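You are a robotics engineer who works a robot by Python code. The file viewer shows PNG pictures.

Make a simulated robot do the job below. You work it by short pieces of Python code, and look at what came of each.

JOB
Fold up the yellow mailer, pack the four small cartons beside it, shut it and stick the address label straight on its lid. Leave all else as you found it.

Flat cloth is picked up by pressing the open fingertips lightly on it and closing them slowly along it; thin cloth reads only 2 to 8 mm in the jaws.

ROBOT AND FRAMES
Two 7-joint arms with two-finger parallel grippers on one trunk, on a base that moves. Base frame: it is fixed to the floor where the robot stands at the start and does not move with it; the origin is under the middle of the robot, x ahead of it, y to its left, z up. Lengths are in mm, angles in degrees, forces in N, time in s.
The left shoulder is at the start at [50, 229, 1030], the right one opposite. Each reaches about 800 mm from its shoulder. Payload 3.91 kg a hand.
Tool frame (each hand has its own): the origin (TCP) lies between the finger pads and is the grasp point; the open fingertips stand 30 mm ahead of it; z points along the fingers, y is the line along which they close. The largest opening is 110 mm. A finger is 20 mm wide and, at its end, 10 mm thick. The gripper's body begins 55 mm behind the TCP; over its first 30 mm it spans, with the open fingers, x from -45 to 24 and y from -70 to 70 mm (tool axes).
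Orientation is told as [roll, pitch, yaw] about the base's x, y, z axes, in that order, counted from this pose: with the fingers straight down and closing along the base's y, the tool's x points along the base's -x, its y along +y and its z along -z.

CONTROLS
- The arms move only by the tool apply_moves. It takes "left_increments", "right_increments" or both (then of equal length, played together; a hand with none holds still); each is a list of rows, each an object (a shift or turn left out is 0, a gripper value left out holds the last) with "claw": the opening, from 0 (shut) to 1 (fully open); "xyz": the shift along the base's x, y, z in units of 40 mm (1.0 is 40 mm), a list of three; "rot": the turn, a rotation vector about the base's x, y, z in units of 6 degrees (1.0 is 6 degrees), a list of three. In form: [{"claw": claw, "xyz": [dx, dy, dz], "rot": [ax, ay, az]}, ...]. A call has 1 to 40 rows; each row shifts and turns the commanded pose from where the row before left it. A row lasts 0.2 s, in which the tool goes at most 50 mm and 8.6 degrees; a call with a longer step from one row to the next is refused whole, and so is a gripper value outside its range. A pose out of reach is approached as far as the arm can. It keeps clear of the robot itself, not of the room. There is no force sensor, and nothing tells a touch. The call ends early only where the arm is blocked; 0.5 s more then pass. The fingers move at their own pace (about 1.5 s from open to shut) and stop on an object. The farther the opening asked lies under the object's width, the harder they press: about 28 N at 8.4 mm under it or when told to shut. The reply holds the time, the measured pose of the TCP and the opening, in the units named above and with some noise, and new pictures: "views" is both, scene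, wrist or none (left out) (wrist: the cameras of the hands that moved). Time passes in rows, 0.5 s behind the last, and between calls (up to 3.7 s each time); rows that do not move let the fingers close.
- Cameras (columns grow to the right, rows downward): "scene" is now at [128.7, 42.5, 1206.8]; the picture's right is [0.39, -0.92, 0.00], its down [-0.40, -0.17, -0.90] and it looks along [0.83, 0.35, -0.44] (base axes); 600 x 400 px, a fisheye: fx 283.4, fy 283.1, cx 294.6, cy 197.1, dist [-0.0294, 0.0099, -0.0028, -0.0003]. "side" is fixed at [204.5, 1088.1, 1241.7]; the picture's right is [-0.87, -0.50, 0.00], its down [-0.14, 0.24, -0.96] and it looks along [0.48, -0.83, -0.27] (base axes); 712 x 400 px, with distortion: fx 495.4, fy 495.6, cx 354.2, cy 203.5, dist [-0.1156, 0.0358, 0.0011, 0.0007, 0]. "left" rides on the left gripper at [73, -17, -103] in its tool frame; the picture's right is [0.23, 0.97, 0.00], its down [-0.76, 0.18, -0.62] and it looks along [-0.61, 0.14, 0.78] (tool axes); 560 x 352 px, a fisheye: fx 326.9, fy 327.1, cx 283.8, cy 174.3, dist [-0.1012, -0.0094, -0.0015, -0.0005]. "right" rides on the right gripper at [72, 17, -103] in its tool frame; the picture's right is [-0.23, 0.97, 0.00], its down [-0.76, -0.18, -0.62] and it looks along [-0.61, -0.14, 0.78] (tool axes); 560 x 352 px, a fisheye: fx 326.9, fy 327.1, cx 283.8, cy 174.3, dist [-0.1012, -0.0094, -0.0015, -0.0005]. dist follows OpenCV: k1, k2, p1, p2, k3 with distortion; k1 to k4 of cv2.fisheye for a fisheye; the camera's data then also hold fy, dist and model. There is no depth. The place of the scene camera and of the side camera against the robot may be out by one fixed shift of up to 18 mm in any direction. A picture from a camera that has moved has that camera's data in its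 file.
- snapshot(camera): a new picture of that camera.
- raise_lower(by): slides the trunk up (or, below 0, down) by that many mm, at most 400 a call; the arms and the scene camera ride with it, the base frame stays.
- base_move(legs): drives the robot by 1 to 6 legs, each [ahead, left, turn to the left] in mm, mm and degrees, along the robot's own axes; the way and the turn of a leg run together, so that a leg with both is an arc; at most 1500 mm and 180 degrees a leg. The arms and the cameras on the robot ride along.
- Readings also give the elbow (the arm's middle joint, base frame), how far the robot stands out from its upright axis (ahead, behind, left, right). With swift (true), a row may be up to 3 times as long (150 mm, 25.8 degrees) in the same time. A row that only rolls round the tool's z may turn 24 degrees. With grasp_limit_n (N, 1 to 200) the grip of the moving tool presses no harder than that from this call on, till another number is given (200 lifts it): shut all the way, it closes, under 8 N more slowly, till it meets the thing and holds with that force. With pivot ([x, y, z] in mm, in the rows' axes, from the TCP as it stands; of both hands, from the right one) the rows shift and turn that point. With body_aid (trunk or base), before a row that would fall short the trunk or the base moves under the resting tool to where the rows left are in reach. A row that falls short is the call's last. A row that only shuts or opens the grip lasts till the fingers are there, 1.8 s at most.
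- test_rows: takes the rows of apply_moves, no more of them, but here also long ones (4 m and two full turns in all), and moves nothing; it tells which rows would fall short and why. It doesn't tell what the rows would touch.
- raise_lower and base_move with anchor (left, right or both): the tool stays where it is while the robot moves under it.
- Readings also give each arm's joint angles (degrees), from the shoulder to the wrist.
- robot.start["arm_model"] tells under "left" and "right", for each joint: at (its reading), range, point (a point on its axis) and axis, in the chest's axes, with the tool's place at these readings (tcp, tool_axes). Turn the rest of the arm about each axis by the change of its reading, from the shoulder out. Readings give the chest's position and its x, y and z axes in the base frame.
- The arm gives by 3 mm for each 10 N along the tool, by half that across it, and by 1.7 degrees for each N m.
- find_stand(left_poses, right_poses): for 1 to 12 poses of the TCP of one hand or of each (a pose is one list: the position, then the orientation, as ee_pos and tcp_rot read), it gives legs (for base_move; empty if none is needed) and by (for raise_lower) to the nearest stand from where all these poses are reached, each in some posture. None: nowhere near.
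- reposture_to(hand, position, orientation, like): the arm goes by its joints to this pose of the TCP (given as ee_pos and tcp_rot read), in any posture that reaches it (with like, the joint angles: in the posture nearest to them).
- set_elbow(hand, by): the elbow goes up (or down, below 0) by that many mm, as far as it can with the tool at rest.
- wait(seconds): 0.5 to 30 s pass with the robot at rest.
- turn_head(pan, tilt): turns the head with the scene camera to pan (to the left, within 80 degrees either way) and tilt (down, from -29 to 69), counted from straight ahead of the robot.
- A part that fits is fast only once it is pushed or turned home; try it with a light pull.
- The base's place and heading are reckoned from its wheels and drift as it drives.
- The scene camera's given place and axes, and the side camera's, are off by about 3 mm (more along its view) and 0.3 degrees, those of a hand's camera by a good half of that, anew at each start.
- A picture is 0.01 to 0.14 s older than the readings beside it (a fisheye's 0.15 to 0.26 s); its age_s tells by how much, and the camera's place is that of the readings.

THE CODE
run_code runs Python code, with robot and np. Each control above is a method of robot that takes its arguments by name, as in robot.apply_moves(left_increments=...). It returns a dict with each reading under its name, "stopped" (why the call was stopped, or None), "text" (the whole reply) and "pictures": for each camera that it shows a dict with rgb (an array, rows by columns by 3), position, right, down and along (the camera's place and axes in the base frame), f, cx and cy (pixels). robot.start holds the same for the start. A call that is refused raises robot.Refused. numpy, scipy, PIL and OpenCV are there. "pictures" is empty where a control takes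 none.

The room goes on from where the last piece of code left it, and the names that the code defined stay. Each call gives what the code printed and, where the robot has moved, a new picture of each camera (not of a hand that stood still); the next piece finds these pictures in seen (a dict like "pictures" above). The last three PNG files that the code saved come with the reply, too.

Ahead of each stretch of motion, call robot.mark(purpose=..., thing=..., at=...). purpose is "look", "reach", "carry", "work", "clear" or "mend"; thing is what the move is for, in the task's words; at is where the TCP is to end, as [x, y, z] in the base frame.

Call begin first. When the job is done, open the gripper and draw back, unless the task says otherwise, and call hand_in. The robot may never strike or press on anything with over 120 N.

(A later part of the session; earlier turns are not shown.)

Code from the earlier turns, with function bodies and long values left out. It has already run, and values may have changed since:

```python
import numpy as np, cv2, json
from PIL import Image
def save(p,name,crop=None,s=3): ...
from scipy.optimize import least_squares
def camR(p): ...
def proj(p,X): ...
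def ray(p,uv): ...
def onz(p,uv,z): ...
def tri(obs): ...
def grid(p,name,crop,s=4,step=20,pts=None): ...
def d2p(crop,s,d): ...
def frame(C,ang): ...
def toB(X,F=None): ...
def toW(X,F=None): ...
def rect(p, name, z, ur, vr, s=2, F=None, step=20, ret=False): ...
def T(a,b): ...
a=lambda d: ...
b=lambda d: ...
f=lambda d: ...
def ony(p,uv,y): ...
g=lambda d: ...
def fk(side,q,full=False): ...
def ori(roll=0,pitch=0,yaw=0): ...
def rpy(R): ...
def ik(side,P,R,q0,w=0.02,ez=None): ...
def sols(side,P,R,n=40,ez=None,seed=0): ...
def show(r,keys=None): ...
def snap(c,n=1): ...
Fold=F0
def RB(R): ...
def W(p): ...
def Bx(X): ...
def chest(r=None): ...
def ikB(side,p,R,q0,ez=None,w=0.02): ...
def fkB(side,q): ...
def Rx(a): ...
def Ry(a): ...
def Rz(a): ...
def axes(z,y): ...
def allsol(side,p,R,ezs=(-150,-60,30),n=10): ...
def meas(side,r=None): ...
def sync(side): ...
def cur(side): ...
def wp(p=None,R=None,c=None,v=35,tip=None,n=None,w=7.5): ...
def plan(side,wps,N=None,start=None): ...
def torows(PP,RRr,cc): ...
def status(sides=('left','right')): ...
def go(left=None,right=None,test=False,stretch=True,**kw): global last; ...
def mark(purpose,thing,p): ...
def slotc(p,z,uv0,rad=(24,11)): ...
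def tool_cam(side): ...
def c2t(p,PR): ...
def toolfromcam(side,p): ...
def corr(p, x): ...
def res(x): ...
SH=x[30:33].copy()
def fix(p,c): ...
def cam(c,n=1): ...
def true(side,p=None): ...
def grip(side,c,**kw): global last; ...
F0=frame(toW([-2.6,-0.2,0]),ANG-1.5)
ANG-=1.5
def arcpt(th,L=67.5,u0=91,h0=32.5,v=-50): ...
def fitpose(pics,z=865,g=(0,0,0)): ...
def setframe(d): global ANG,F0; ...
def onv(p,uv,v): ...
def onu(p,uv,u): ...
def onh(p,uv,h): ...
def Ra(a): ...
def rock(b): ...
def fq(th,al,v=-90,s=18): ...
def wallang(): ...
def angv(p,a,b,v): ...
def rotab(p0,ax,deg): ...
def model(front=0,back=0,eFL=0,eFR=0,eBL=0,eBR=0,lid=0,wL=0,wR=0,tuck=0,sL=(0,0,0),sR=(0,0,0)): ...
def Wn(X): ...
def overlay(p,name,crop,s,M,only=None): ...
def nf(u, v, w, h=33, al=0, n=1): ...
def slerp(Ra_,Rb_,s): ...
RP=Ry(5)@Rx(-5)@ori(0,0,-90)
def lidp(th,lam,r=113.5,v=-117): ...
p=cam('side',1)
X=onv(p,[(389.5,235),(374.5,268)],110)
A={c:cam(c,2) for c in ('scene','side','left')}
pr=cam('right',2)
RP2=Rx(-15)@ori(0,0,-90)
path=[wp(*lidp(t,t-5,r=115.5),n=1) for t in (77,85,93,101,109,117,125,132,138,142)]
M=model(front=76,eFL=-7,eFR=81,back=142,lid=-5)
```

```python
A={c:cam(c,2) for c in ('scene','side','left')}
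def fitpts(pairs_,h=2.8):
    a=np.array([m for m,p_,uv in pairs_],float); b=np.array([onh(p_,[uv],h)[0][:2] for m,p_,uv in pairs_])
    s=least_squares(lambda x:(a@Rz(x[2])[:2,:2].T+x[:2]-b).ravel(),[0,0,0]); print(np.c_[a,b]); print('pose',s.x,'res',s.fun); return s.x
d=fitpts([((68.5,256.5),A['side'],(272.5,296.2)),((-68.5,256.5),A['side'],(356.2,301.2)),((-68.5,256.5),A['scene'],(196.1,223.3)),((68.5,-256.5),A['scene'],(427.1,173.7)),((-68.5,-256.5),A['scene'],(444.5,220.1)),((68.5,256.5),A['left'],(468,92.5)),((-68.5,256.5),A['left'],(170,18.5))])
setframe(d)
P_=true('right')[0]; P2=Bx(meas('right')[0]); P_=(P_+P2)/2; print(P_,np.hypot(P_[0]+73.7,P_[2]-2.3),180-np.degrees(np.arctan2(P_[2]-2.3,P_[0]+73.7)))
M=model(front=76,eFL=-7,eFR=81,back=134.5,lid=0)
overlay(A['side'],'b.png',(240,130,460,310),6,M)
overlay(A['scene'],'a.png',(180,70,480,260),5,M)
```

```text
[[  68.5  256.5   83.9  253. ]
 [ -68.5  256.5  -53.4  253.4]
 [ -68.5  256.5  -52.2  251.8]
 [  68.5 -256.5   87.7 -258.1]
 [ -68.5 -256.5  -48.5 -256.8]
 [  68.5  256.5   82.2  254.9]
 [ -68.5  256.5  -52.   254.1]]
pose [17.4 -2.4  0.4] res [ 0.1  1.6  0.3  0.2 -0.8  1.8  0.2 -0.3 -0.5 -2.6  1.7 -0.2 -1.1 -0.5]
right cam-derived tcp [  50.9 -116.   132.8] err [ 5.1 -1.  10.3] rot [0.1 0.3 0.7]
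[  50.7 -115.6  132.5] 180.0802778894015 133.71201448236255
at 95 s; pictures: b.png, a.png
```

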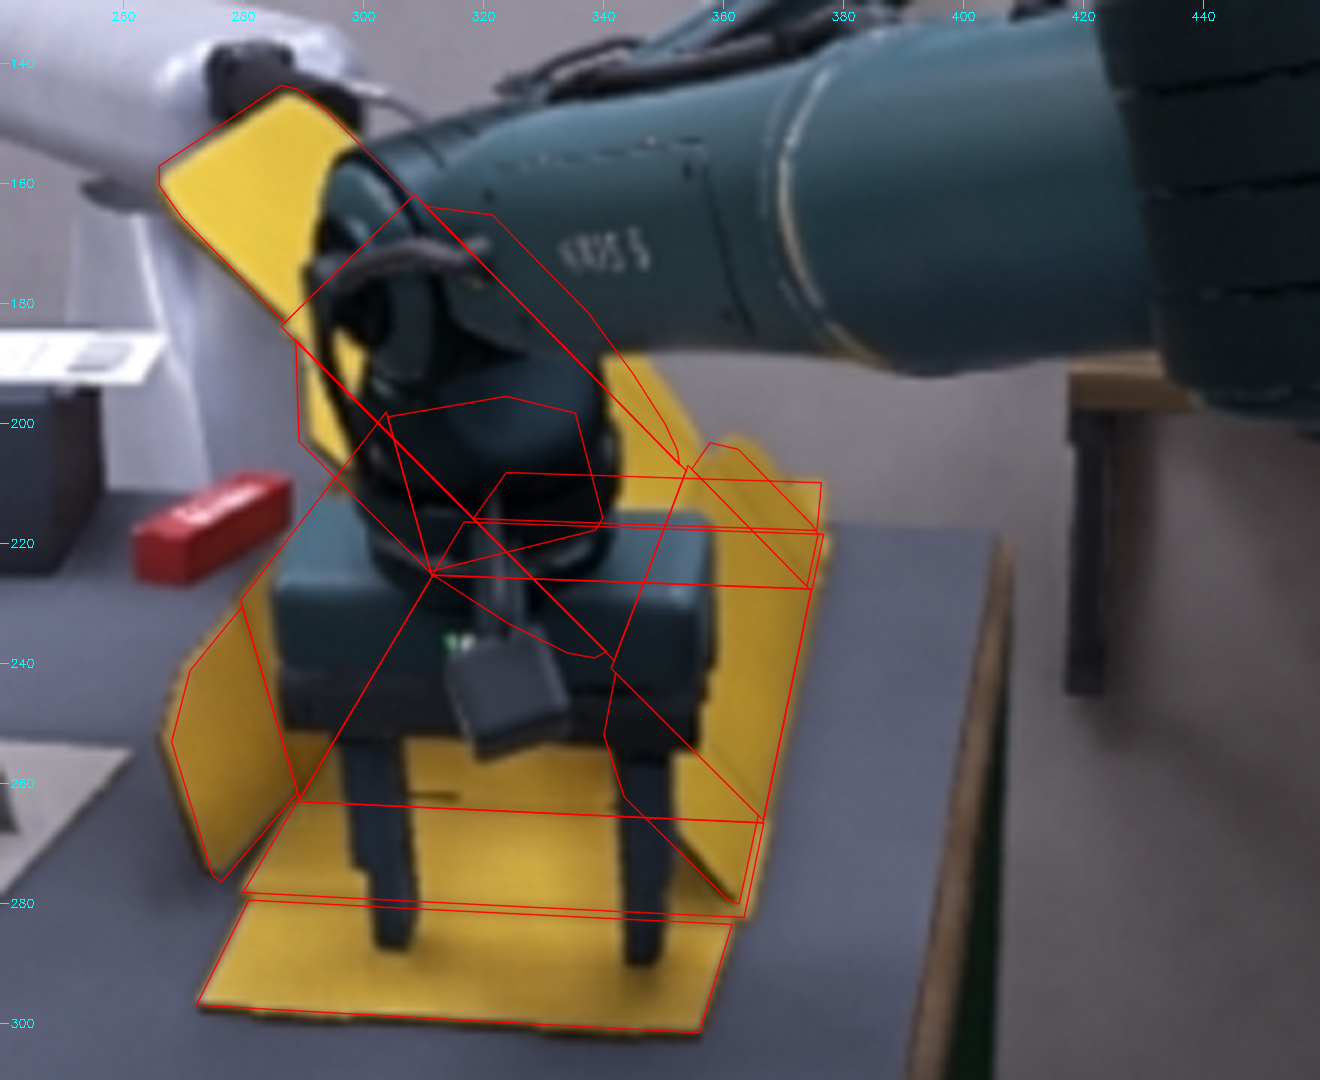

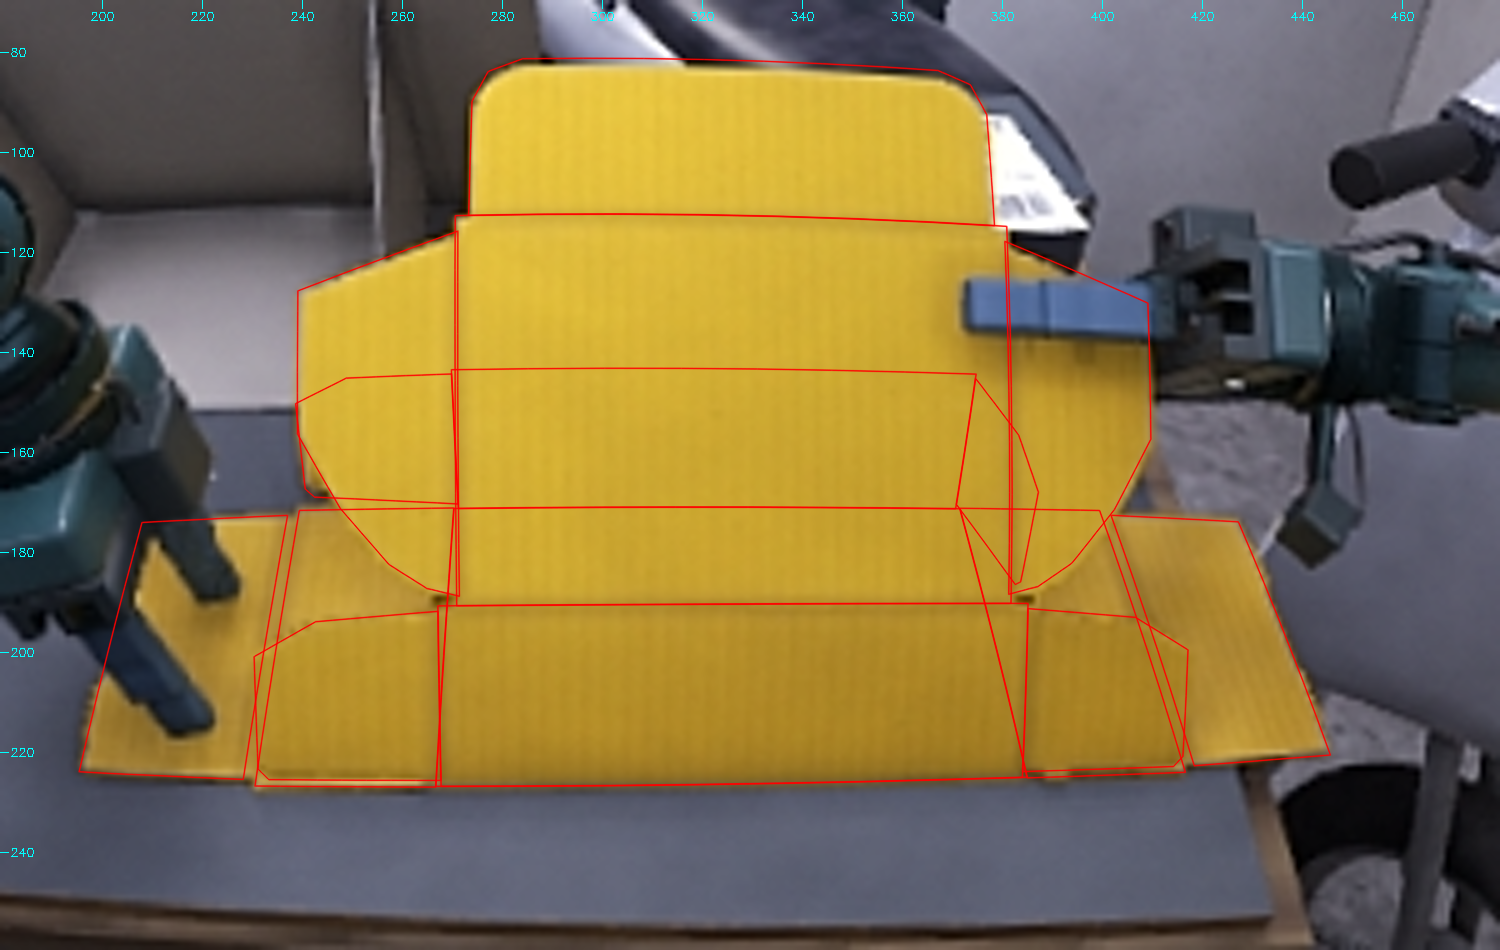

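```python
mark('work','yellow mailer near wall',lidp(144,142,114.5,-115.5)[0])
go(right=[wp(*lidp(136,136,114.5,-115.5),n=1.5),wp(*lidp(144,142,114.5,-115.5),n=1.5)])
B1=cam('scene',1); overlay(B1,'a.png',(180,70,480,260),5,model(front=76,eFL=-7,eFR=81,back=144,lid=-2))
P_=(true('right')[0]+Bx(meas('right')[0]))/2; print(P_,np.hypot(P_[0]+73.7,P_[2]-2.3),180-np.degrees(np.arctan2(P_[2]-2.3,P_[0]+73.7)))
```

```text
t 96.6 3 rows
right tcp [  69.2 -114.9  114.8] err [-2.2  0.6  2.5] rot err [0.1 1.1 0.7] w 2.6 q [  80.   34. -121.   47.   25.   83.  111.] elb [-185. -330.  263.]
right cam-derived tcp [  71.9 -115.2  114.9] err [0.5 0.3 2.6] rot [0.1 1.  0.7]
[  70.5 -115.   114.9] 182.97024276221063 142.03415924217285
at 97 s; pictures: scene, right, side, a.png
```

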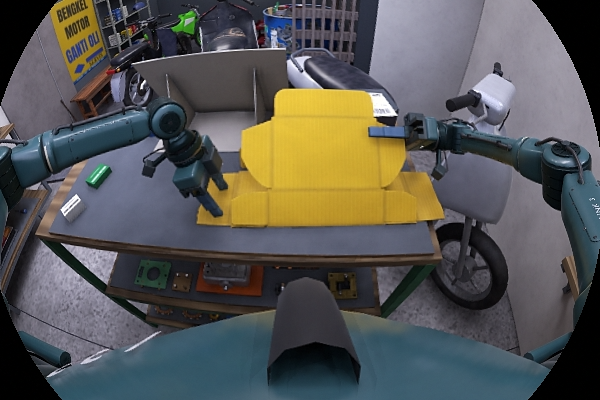

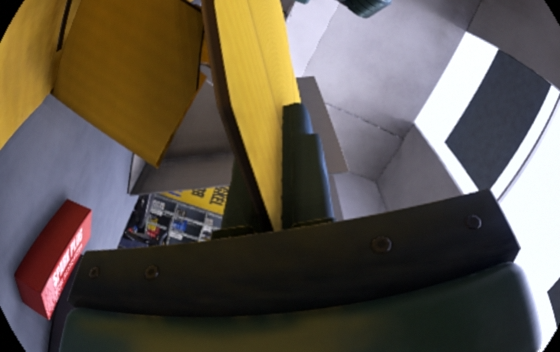

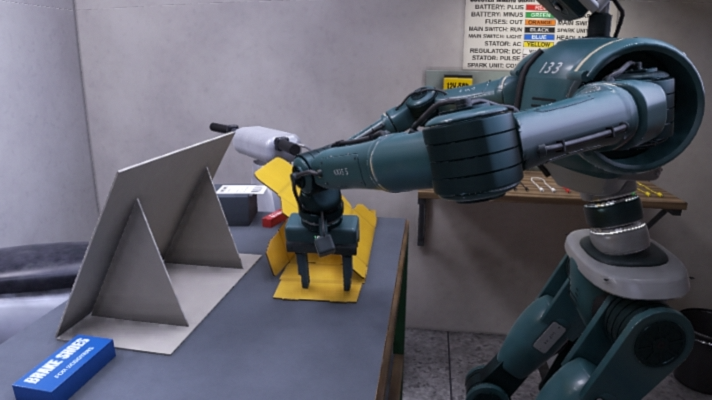

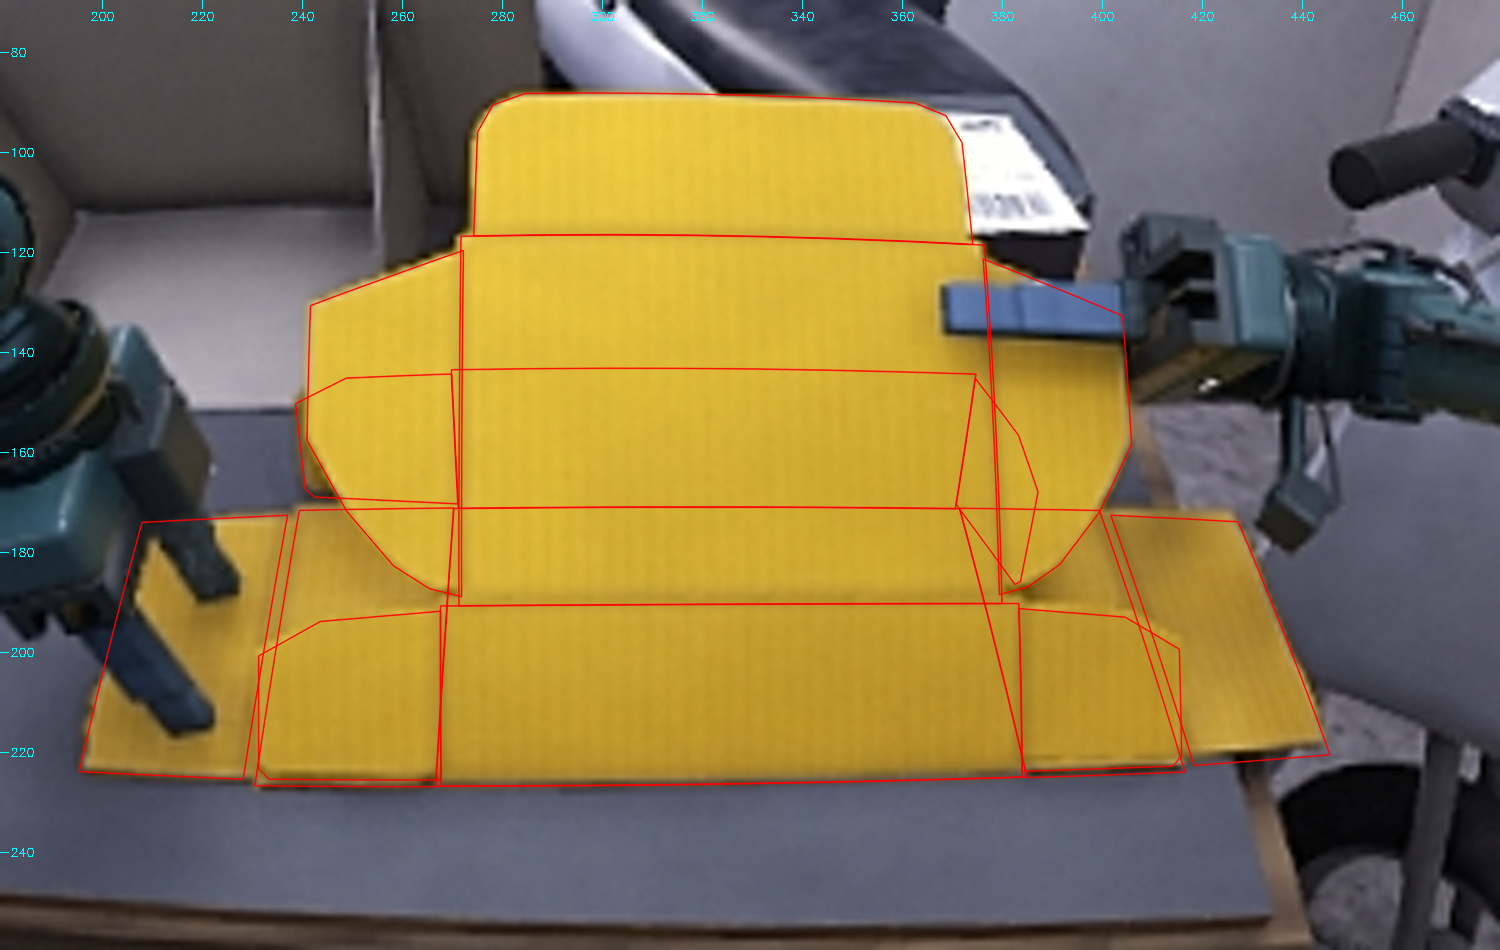

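```python
def OW(L): return toW(np.array(L,float),Fold)+SH
STATIC={'signboard':OW([(196.5,21.5,1120),(212,382,1120),(357,368.5,876),(342,8,876)]),
 'gusR':OW([(170,95,878),(226,91,1067),(345,88,878)]),'gusL':OW([(179,309,878),(235,305,1067),(354,302,878)]),
 'label':OW([(208,-174,949),(220,-254,949),(334,-238,949),(322,-160,949)]),
 'dispF':OW([(239,-153,946),(256,-269,946),(256,-269,875),(239,-153,875)]),'dispL':OW([(239,-153,946),(370,-134,946),(370,-134,875),(239,-153,875)]),
 'bar':OW([(160,-345,1040),(330,-590,1040),(330,-590,1000),(160,-345,1000)])}
def boxpts(x,y,z,st=8):
    g=[np.linspace(a,b,max(2,int(abs(b-a)/st)+1)) for a,b in (x,y,z)]; X=np.stack(np.meshgrid(*g,indexing='ij'),-1).reshape(-1,3)
    m=np.zeros(len(X),bool)
    for i in range(3): m|=(X[:,i]==g[i][0])|(X[:,i]==g[i][-1])
    return X[m]
def cyl(r,z0,z1): return np.array([[r*np.cos(a),r*np.sin(a),z] for a in np.linspace(0,2*np.pi,24,endpoint=False) for z in np.arange(z0,z1,-10)])
def handpts(side):
    cy=-17 if side=='left' else 17
    return np.concatenate([boxpts((-26,24),(-70,70),(-55,-112)),boxpts((-47,-24),(-25,25),(-68,-115)),cyl(40,-112,-160),cyl(50,-160,-235),boxpts((58,100),(cy-22,cy+22),(-92,-132)),boxpts((30,70),(cy/2-8,cy/2+8),(-120,-140))])
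def fingerpts(w):
    o=[]
    for s in (-1,1):
        for z0,z1,t in ((30,-3,10),(-3,-55,18)): o.append(boxpts((-10,10),(s*w/2,s*(w/2+t)),(z0,z1),5))
    return np.concatenate(o)
def polyd(X,Pl):
    c=Pl.mean(0); U,S_,Vt=np.linalg.svd(Pl-c); a=(X-c)@Vt.T; q=(Pl-c)@Vt[:2].T
    dmin=np.full(len(X),1e9); cr=[]
    for i in range(len(q)):
        e=q[(i+1)%len(q)]-q[i]; r_=a[:,:2]-q[i]; t=np.clip(r_@e/(e@e),0,1); dmin=np.minimum(dmin,np.linalg.norm(r_-t[:,None]*e,axis=1)); cr.append(e[0]*r_[:,1]-e[1]*r_[:,0])
    cr=np.array(cr); ins=(cr>=0).all(0)|(cr<=0).all(0); dmin[ins]=0
    return np.hypot(dmin,a[:,2])
def check(side,wps,M=None,start=None,fing=(),thr=25):
    PP,RRr,cc=plan(side,wps,start=start); H=handpts(side); out={}
    obs_={k:Bx(v) for k,v in STATIC.items()}; obs_.update(M or {})
    for i,(P_,R_,c) in enumerate(zip(PP,RRr,cc)):
        X=Bx(P_+H@R_.T); Fg=Bx(P_+fingerpts(c)@R_.T)
        for k,Pl in obs_.items():
            for tag,Y in (('',X),('f:',Fg)):
                if tag and not (k in STATIC or k in fing): continue
                dd=polyd(Y,Pl).min()
                if dd<out.get(tag+k,(1e9,))[0]: out[tag+k]=(round(dd,1),i)
        for tag,Y in (('hmin',X),('f:hmin',Fg)):
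            if Y[:,2].min()<out.get(tag,(1e9,))[0]: out[tag]=(round(Y[:,2].min(),1),i)
    print(side,len(PP)-1,'rows',{k:(float(v[0]),v[1]) for k,v in out.items() if v[0]<thr or 'hmin' in k})
    return [PP[-1],RRr[-1],cc[-1]]
setframe([-42,0,0])
print(cur('left')[0],cur('right')[0]); print({k:Bx(v).round() for k,v in STATIC.items() if 'g' in k})
def RLs(lean,tilt): return Ry(lean)@Rx(-tilt)@ori(0,0,180)   # left hand, jaws along v, camera ahead
def la(u,v,h,lean,tilt,w=110,n=1,back=False):   # centre (or back edge) of the left hand's inner fingertip
    return wp([u,v,h],RLs(lean,tilt),c=w,tip=[0,w/2+(10 if back else 5),30],n=n)
print(RLs(0,0))
toFE=[wp([30,222,75],slerp(RP2,RLs(16,0),.15),c=80,n=2),wp([70,222,115],slerp(RP2,RLs(16,0),.55),c=110,n=5),la(104,165,76,16,0,n=5),la(100,164,12,16,0,n=2.5)]
FE=[la(84,163,10,16,0,n=1),la(69,163,10,16,0),la(52,157,10,14,0),la(38,145,10,10,0),la(26,119,11,4,0,n=1.3),la(28,95,12,0,0,n=1.3),la(36,81,13,-2,0),la(45,70,13,-3,0,n=1.5)]
FEb=[la(33,86,15,0,0),la(24,115,20,2,2),la(15,160,32,6,6,n=1.5)]
toBE=[la(-40,198,38,10,12,n=2),la(-96,196,38,10,12,n=1.7),la(-100,171,37,10,12,n=1.2)]
BE=[la(-86,170,36,10,12),la(-69,167,36,10,12),la(-53,159,36,11,12),la(-40,145,36,12,12),la(-28,119,36,12,12,n=1.3),la(-30,95,36,13,12,n=1.3),la(-38,81,36,14,12),la(-45.5,70,36,14,12,n=1.5)]
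M=model(front=76,eFL=-7,eFR=81,back=84,lid=-3)
Mh={k:v for k,v in M.items() if k in ('front','back','lid','wL','tuck','eFL','eBL')}
s=check('left',toFE,Mh,fing=('eFL','front'))
s=check('left',FE+FEb,{k:v for k,v in Mh.items() if k!='eFL'},s,fing=('front',))
s=check('left',toBE,Mh,s,fing=('eBL','wL'))
s=check('left',BE,Mh,s,fing=('wL','back','lid'))
go(left=toFE+FE+FEb+toBE+BE,test=True);
```

```text
[ 26.3 220.5  30. ] [ 113.4 -115.5  112.3]
{'signboard': array([[226.,  83., 246.],
       [242., 443., 246.],
       [387., 429.,   2.],
       [371.,  69.,   2.]]), 'gusR': array([[200., 156.,   4.],
       [256., 152., 193.],
       [375., 149.,   4.]]), 'gusL': array([[209., 370.,   4.],
       [265., 366., 193.],
       [384., 363.,   4.]])}
[[ 1. -0.  0.]
 [-0. -1.  0.]
 [ 0.  0. -1.]]
left 15 rows {'signboard': (10.6, 12), 'f:eFL': (1.2, 14), 'hmin': (76.9, 0), 'f:hmin': (-1.6, 0)}
left 13 rows {'signboard': (12.9, 0), 'f:front': (21.8, 9), 'hmin': (85.1, 2), 'f:hmin': (7.2, 1)}
left 5 rows {'f:eBL': (6.7, 5), 'wL': (17.0, 5), 'f:wL': (15.9, 5), 'hmin': (88.1, 5), 'f:hmin': (9.7, 5)}
left 10 rows {'f:back': (21.8, 10), 'wL': (16.1, 1), 'f:wL': (15.9, 0), 'hmin': (84.6, 9), 'f:hmin': (8.4, 10)}
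42 rows; every row is in reach
at 97 s; pictures: scene, side
```

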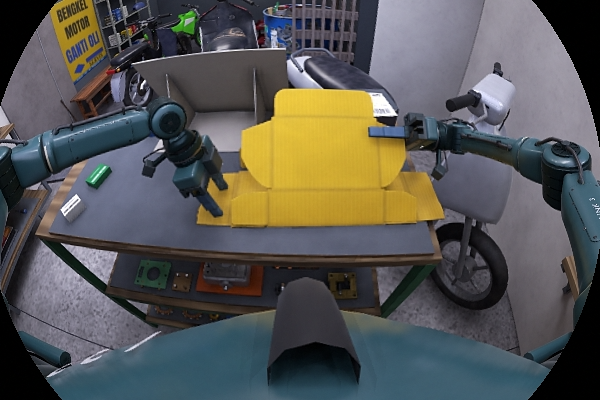

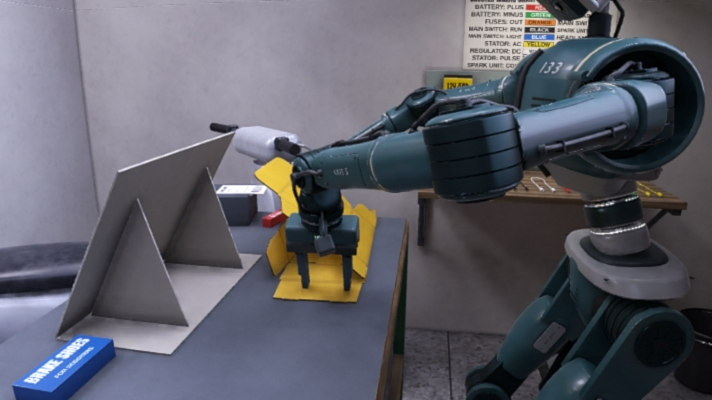

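```python
def lidq(th,lam,du=0,dh=0,r=114.8): 
    p_,R_=lidp(th,lam,r,-115.5); return p_+[du,0,dh],R_
pl_,Rl_=cur('left')
Lp=[wp(pl_+[0,2,18],Rl_,n=1.5),wp([35,240,62],slerp(RP2,RLs(10,0),.25),c=90,n=3.5),wp([55,262,48],RLs(10,0),c=110,n=8)]
Rp=[wp(*lidq(138,137,42,0.5),n=1.5)]+[wp(*lidq(t,t-1,du,1.5),n=n) for t,du,n in ((126,38,1.5),(112,28,1.8),(100,16,1.7),(90,5,1.5),(84,0,1.5))]+[wp(*lidq(84,82,0,-1.5),n=1.5)]
check('left',Lp,Mh,fing=('eFL',))
mark('carry','yellow mailer',lidq(84,82)[0])
go(left=Lp,right=Rp,stretch=False)
A={c:cam(c,2) for c in ('scene','side','left')}
M=model(front=76,eFL=-7,eFR=81,back=84,lid=-2)
overlay(A['side'],'b.png',(240,100,480,320),5,M)
overlay(A['scene'],'a.png',(160,90,480,280),4.5,M)
overlay(A['left'],'c.png',(0,0,560,260),3,M)
```

```text
left 13 rows {'f:eFL': (21.1, 11), 'hmin': (76.9, 0), 'f:hmin': (-1.6, 0)}
t 99.9 13 rows
left tcp [ 53.8 263.3  47. ] err [-1.2  1.3 -1. ] rot err [ 0.1  0.1 -0.3] w 109.9 q [  84.   36.  -97.   79.   95.  -86. -137.] elb [-135.  451.  298.]
right tcp [ -97.2 -115.2  182.5] err [-0.4  0.3  0.9] rot err [-0.1  0.1  0.1] w 2.6 q [  88.   77. -115.  114.    7.   54.   51.] elb [-318. -467.  308.]
at 100 s; pictures: scene, right, left, side, b.png, a.png, c.png
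```

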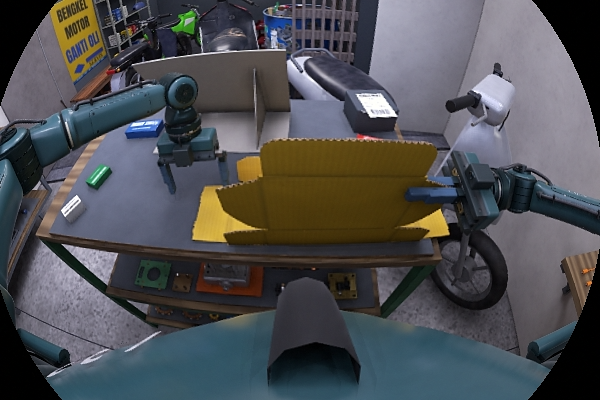

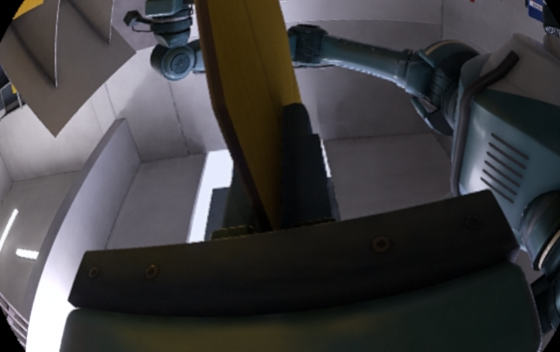

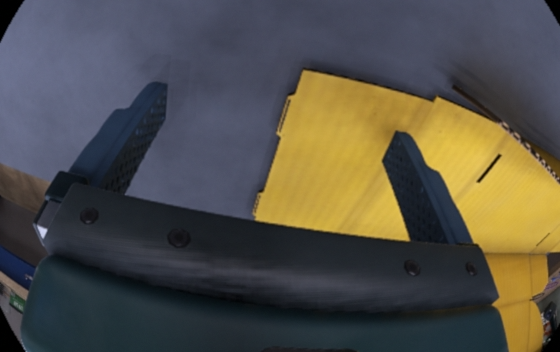

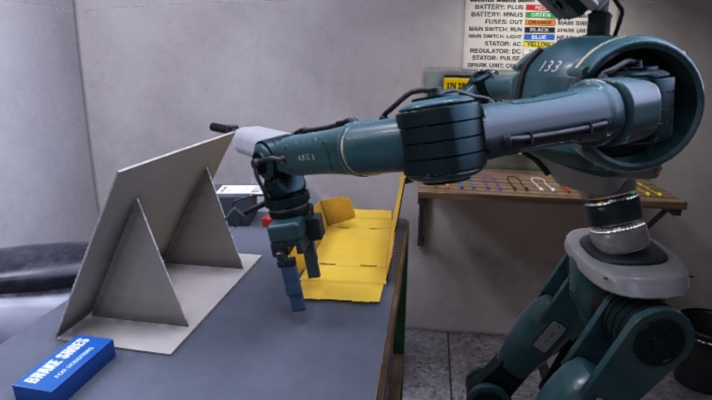

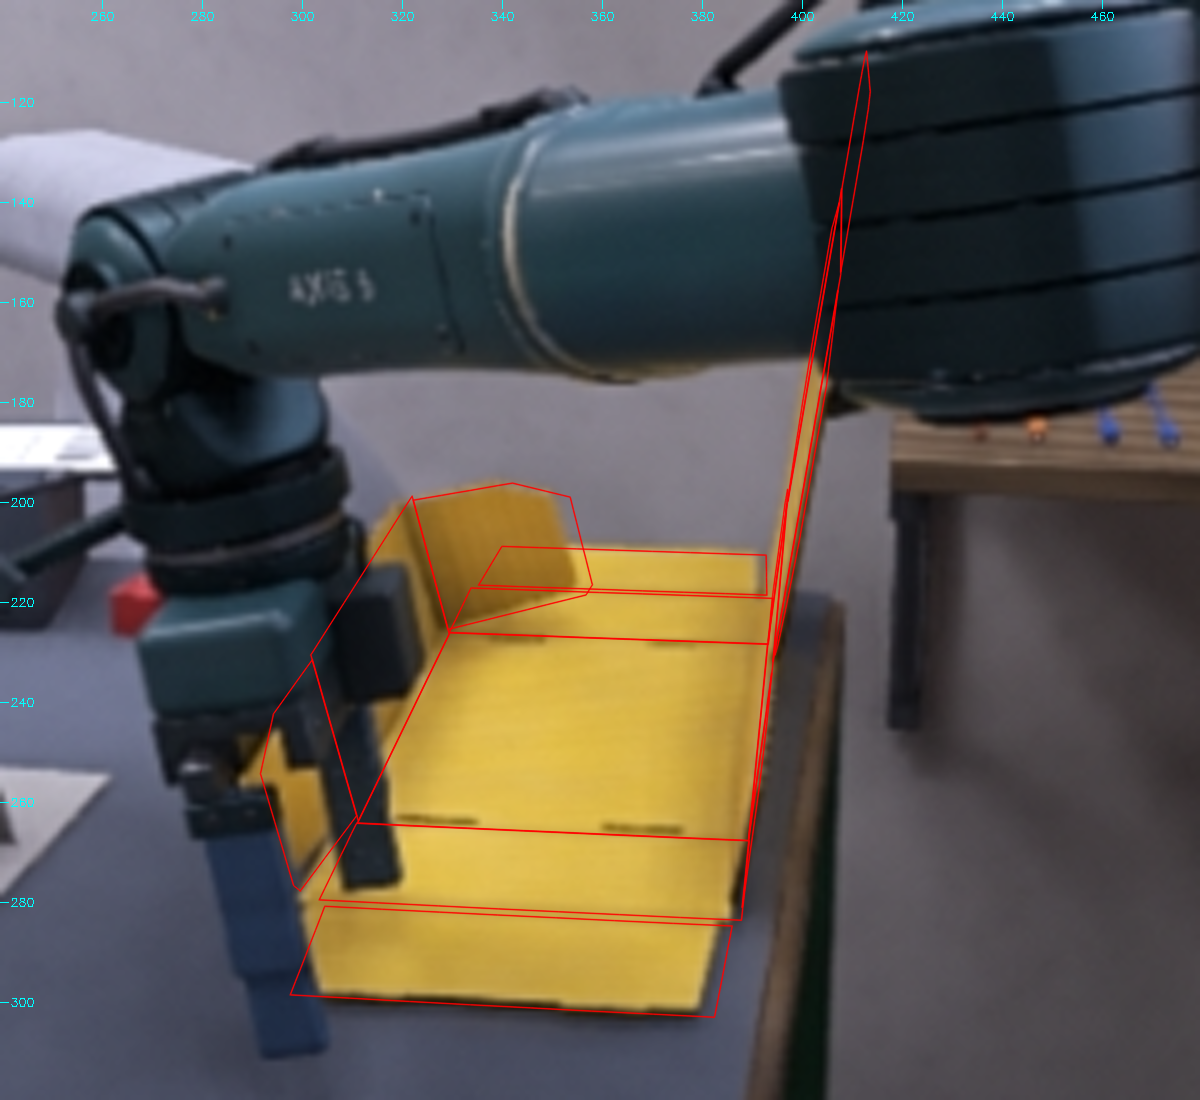

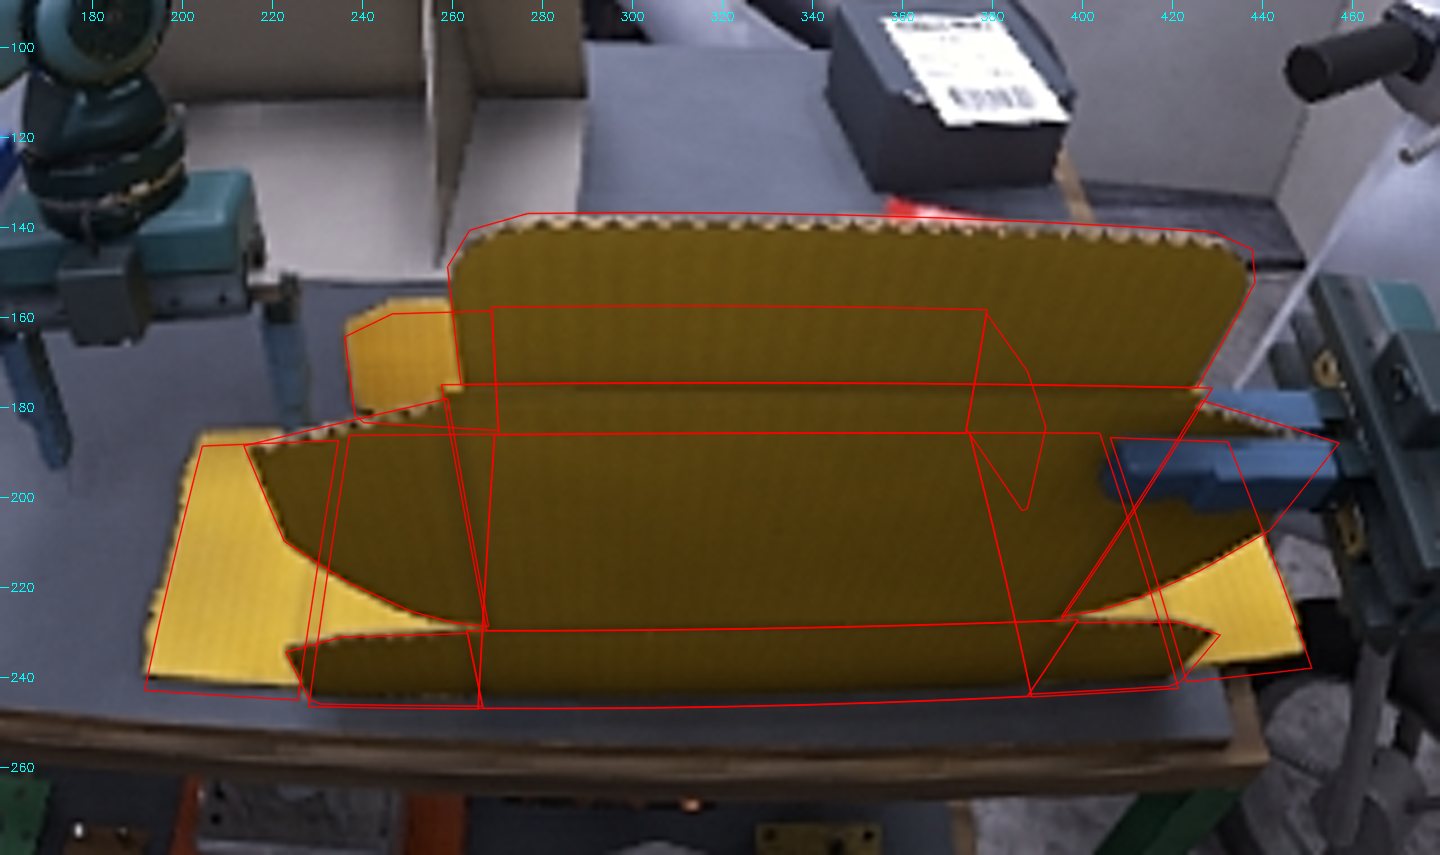

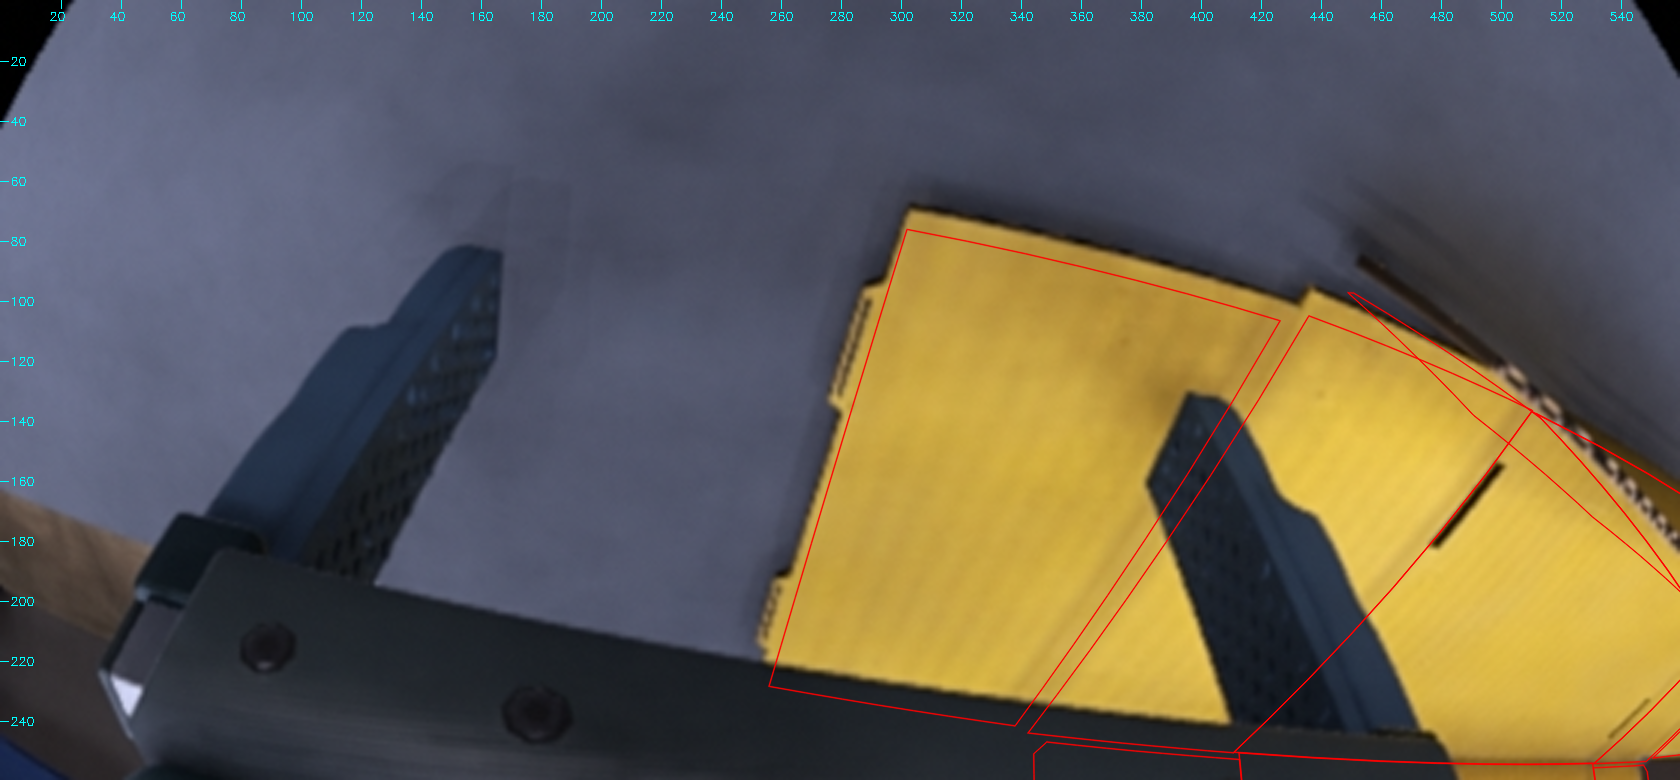

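```python
setframe([4.5,0,0.1])
toFE=[la(92,203,14,10,0,n=1.5),la(105,188,12,10,0,n=.8),la(102,166,11,10,0,n=1)]
FE=[la(84,163,10,12,0,n=1),la(69,163,10,14,0),la(52,157,10,14,0),la(38,145,10,10,0),la(26,119,11,4,0,n=1.3),la(28,95,12,0,0,n=1.3),la(36,81,13,-2,0),la(45,70,13,-3,0,n=1.5)]
s=check('left',toFE,Mh,fing=('eFL','front'),thr=40); s=check('left',FE,{k:v for k,v in Mh.items() if k!='eFL'},s,fing=('front',),thr=40)
mark('work','yellow mailer far left ear',[43,130,43])
go(left=toFE+FE)
status(['right'])
M=model(front=73,eFL=156,eFR=81,back=80,lid=2)
overlay(cam('side',1),'b.png',(240,160,440,320),6,M)
overlay(cam('left',1),'c.png',(0,0,560,260),3,M,['front','eFL','base','oL'])
```

```text
left 4 rows {'signboard': (31.4, 3), 'eFL': (36.5, 4), 'f:eFL': (5.4, 4), 'hmin': (90.5, 4), 'f:hmin': (9.3, 4)}
left 10 rows {'signboard': (33.9, 0), 'front': (35.0, 5), 'f:front': (20.9, 10), 'hmin': (86.7, 3), 'f:hmin': (7.6, 3)}
t 102.8 13 rows
left tcp [ 43.  128.9  42.9] err [-0.4 -1.1 -0.1] rot err [0.2 0.1 0.1] w 109.8 q [  85.   22.  -98.   86.   83.  -78. -114.] elb [-113.  390.  290.]
right tcp [-101.9 -117.1  180.7] err [-0.4 -1.7 -0.9] rot err [ 0.2  0.  -0.4] w 2.7 q [  88.   77. -115.  114.    7.   54.   51.] elb [-326. -466.  310.]
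at 103 s; pictures: scene, left, side, b.png, c.png
```

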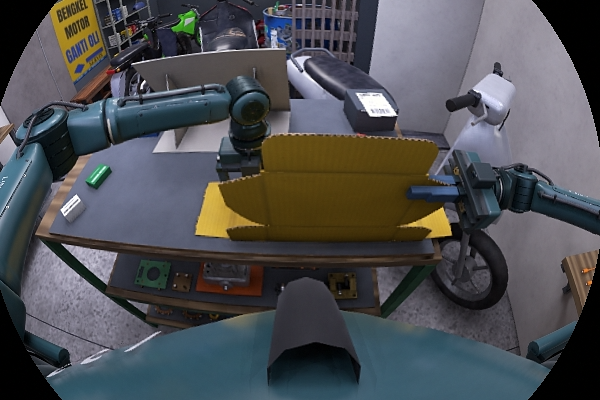

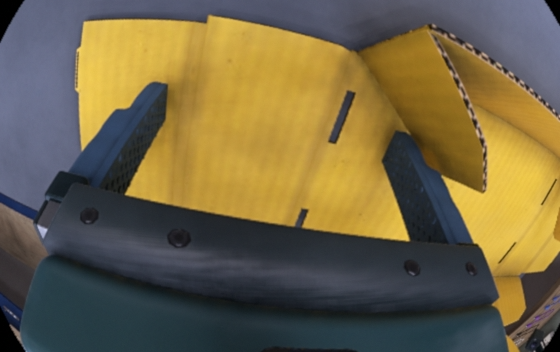

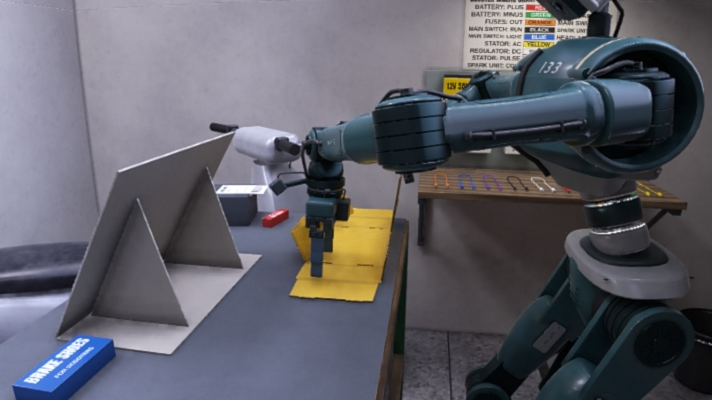

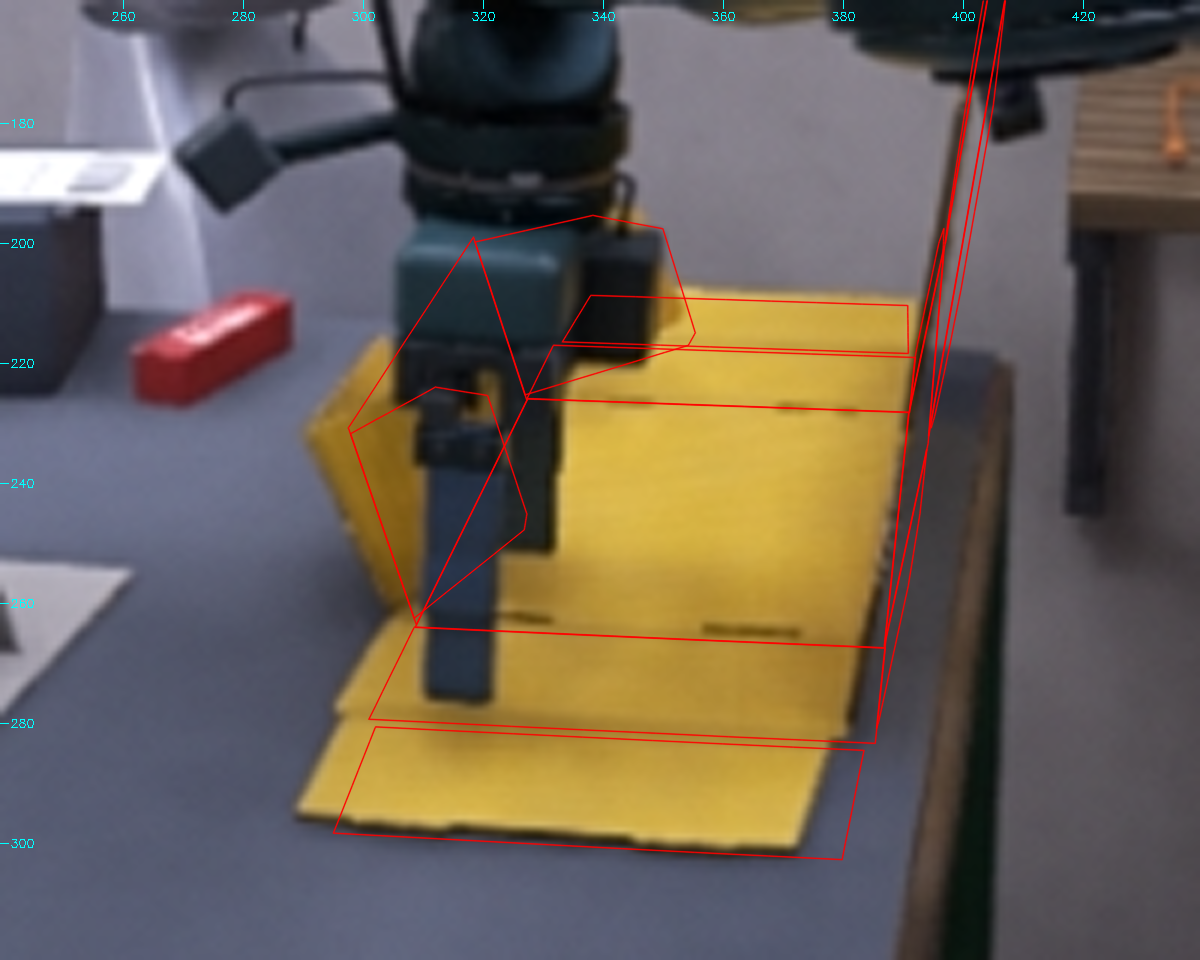

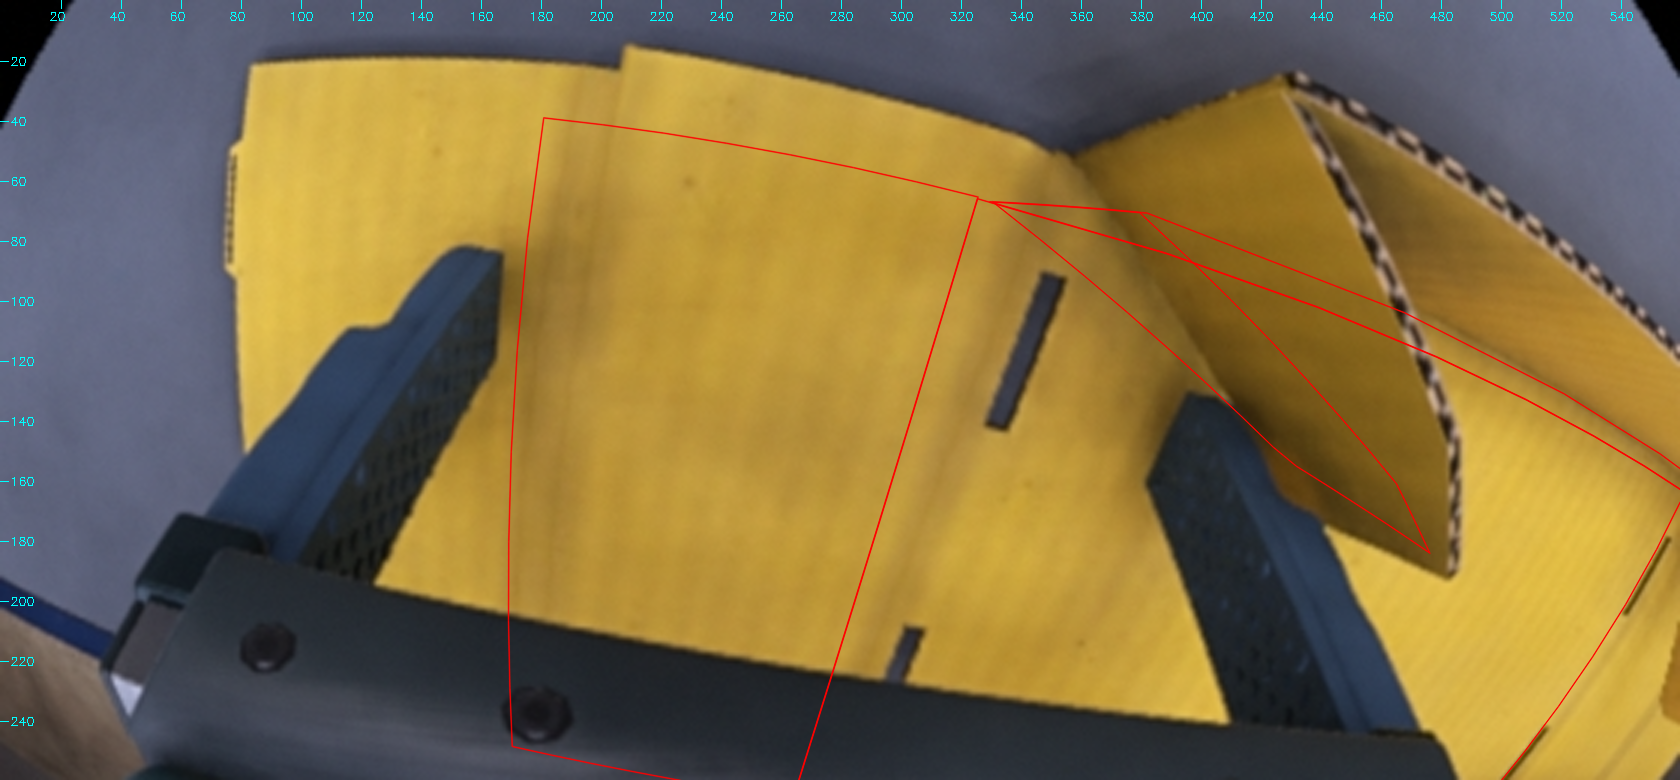

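```python
def fitmodel(obs_,free,base,show=True):
    # obs_: (picture, panel, vertex or flat point, pixel); free: dict of start values, incl. du,dv,dy
    names=list(free)
    def pts(x):
        kw=dict(base); v=dict(zip(names,x))
        for k in v:
            if k in ('du','dv','dy'): continue
            if k[:2] in ('sL','sR'): t=list(kw.get(k[:2],(0,0,0))); t[int(k[2])]=v[k]; kw[k[:2]]=tuple(t)
            else: kw[k]=v[k]
        M=model(**kw); out=[]
        for p_,pn,i,uv in obs_:
            X=M[pn][i] if pn else np.array(i,float)
            out.append(proj(p_,Wn(Rz(v.get('dy',0))@X+[v.get('du',0),v.get('dv',0),0]))[0]-uv)
        return np.concatenate(out)
    s=least_squares(pts,[free[k] for k in names],loss='soft_l1',f_scale=1.5)
    o={k:round(float(a),1) for k,a in zip(names,s.x)}
    if show: print(o,'res',s.fun)
    return o
pL=cam('left',1); pS=cam('side',1)
l=lambda d:np.array(d2p((0,0),3,d)); sd_=lambda d:np.array(d2p((240,160),6,d))
o=fitmodel([(pL,'iL',2,l((251,64))),(pL,'oL',2,l((626,45))),(pL,None,(39,109,3),l((1025,351))),(pL,'front',2,l((1293,77))),(pL,'eFL',2,l((1455,438))),(pL,'eFL',3,l((1452,574))),
 (pS,'iL',3,sd_((798,847))),(pS,'iL',2,sd_((297,815))),(pS,'front',2,sd_((306,432))),(pS,None,(-39,-109,3),sd_((818,409))),(pS,None,(-39,109,3),sd_((752,630)))],dict(du=0,dv=0,dy=0,front=70,eFL=140),{})
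```

```text
{'du': 8.9, 'dv': -8.9, 'dy': -1.2, 'front': 66.7, 'eFL': 140.6} res [-1.9 -0.6 -2.3  1.6 -0.9 -0.3  0.3 -0.3  1.7  4.5  1.5  0.8 -1.3 -0.6 -1.1 -0.4 -1.2 -1.7 -2.8 -0.9 -2.  -1.2]
at 103 s; pictures: none, as the robot has not moved
```

```python
Fb=F0; ANGb=ANG
setframe([o['du'],o['dv'],o['dy']])
M=model(front=66.7,eFL=141,eFR=81,back=76,lid=5)
pR=cam('right',1); true('right',pR)
overlay(cam('scene',2),'a.png',(180,110,500,260),5,M,['lid','wL','wR','tuck','back','eBL','eBR','iL','iR'])
Image.fromarray(np.concatenate([pr['rgb'],pR['rgb']],1)).resize((1680,528)).save('b.png')
```

```text
right cam-derived tcp [-108.4 -111.1  182.5] err [-0.3 -2.4  0.9] rot [ 0.2 -0.  -0.5]
at 103 s; pictures: a.png, b.png
```

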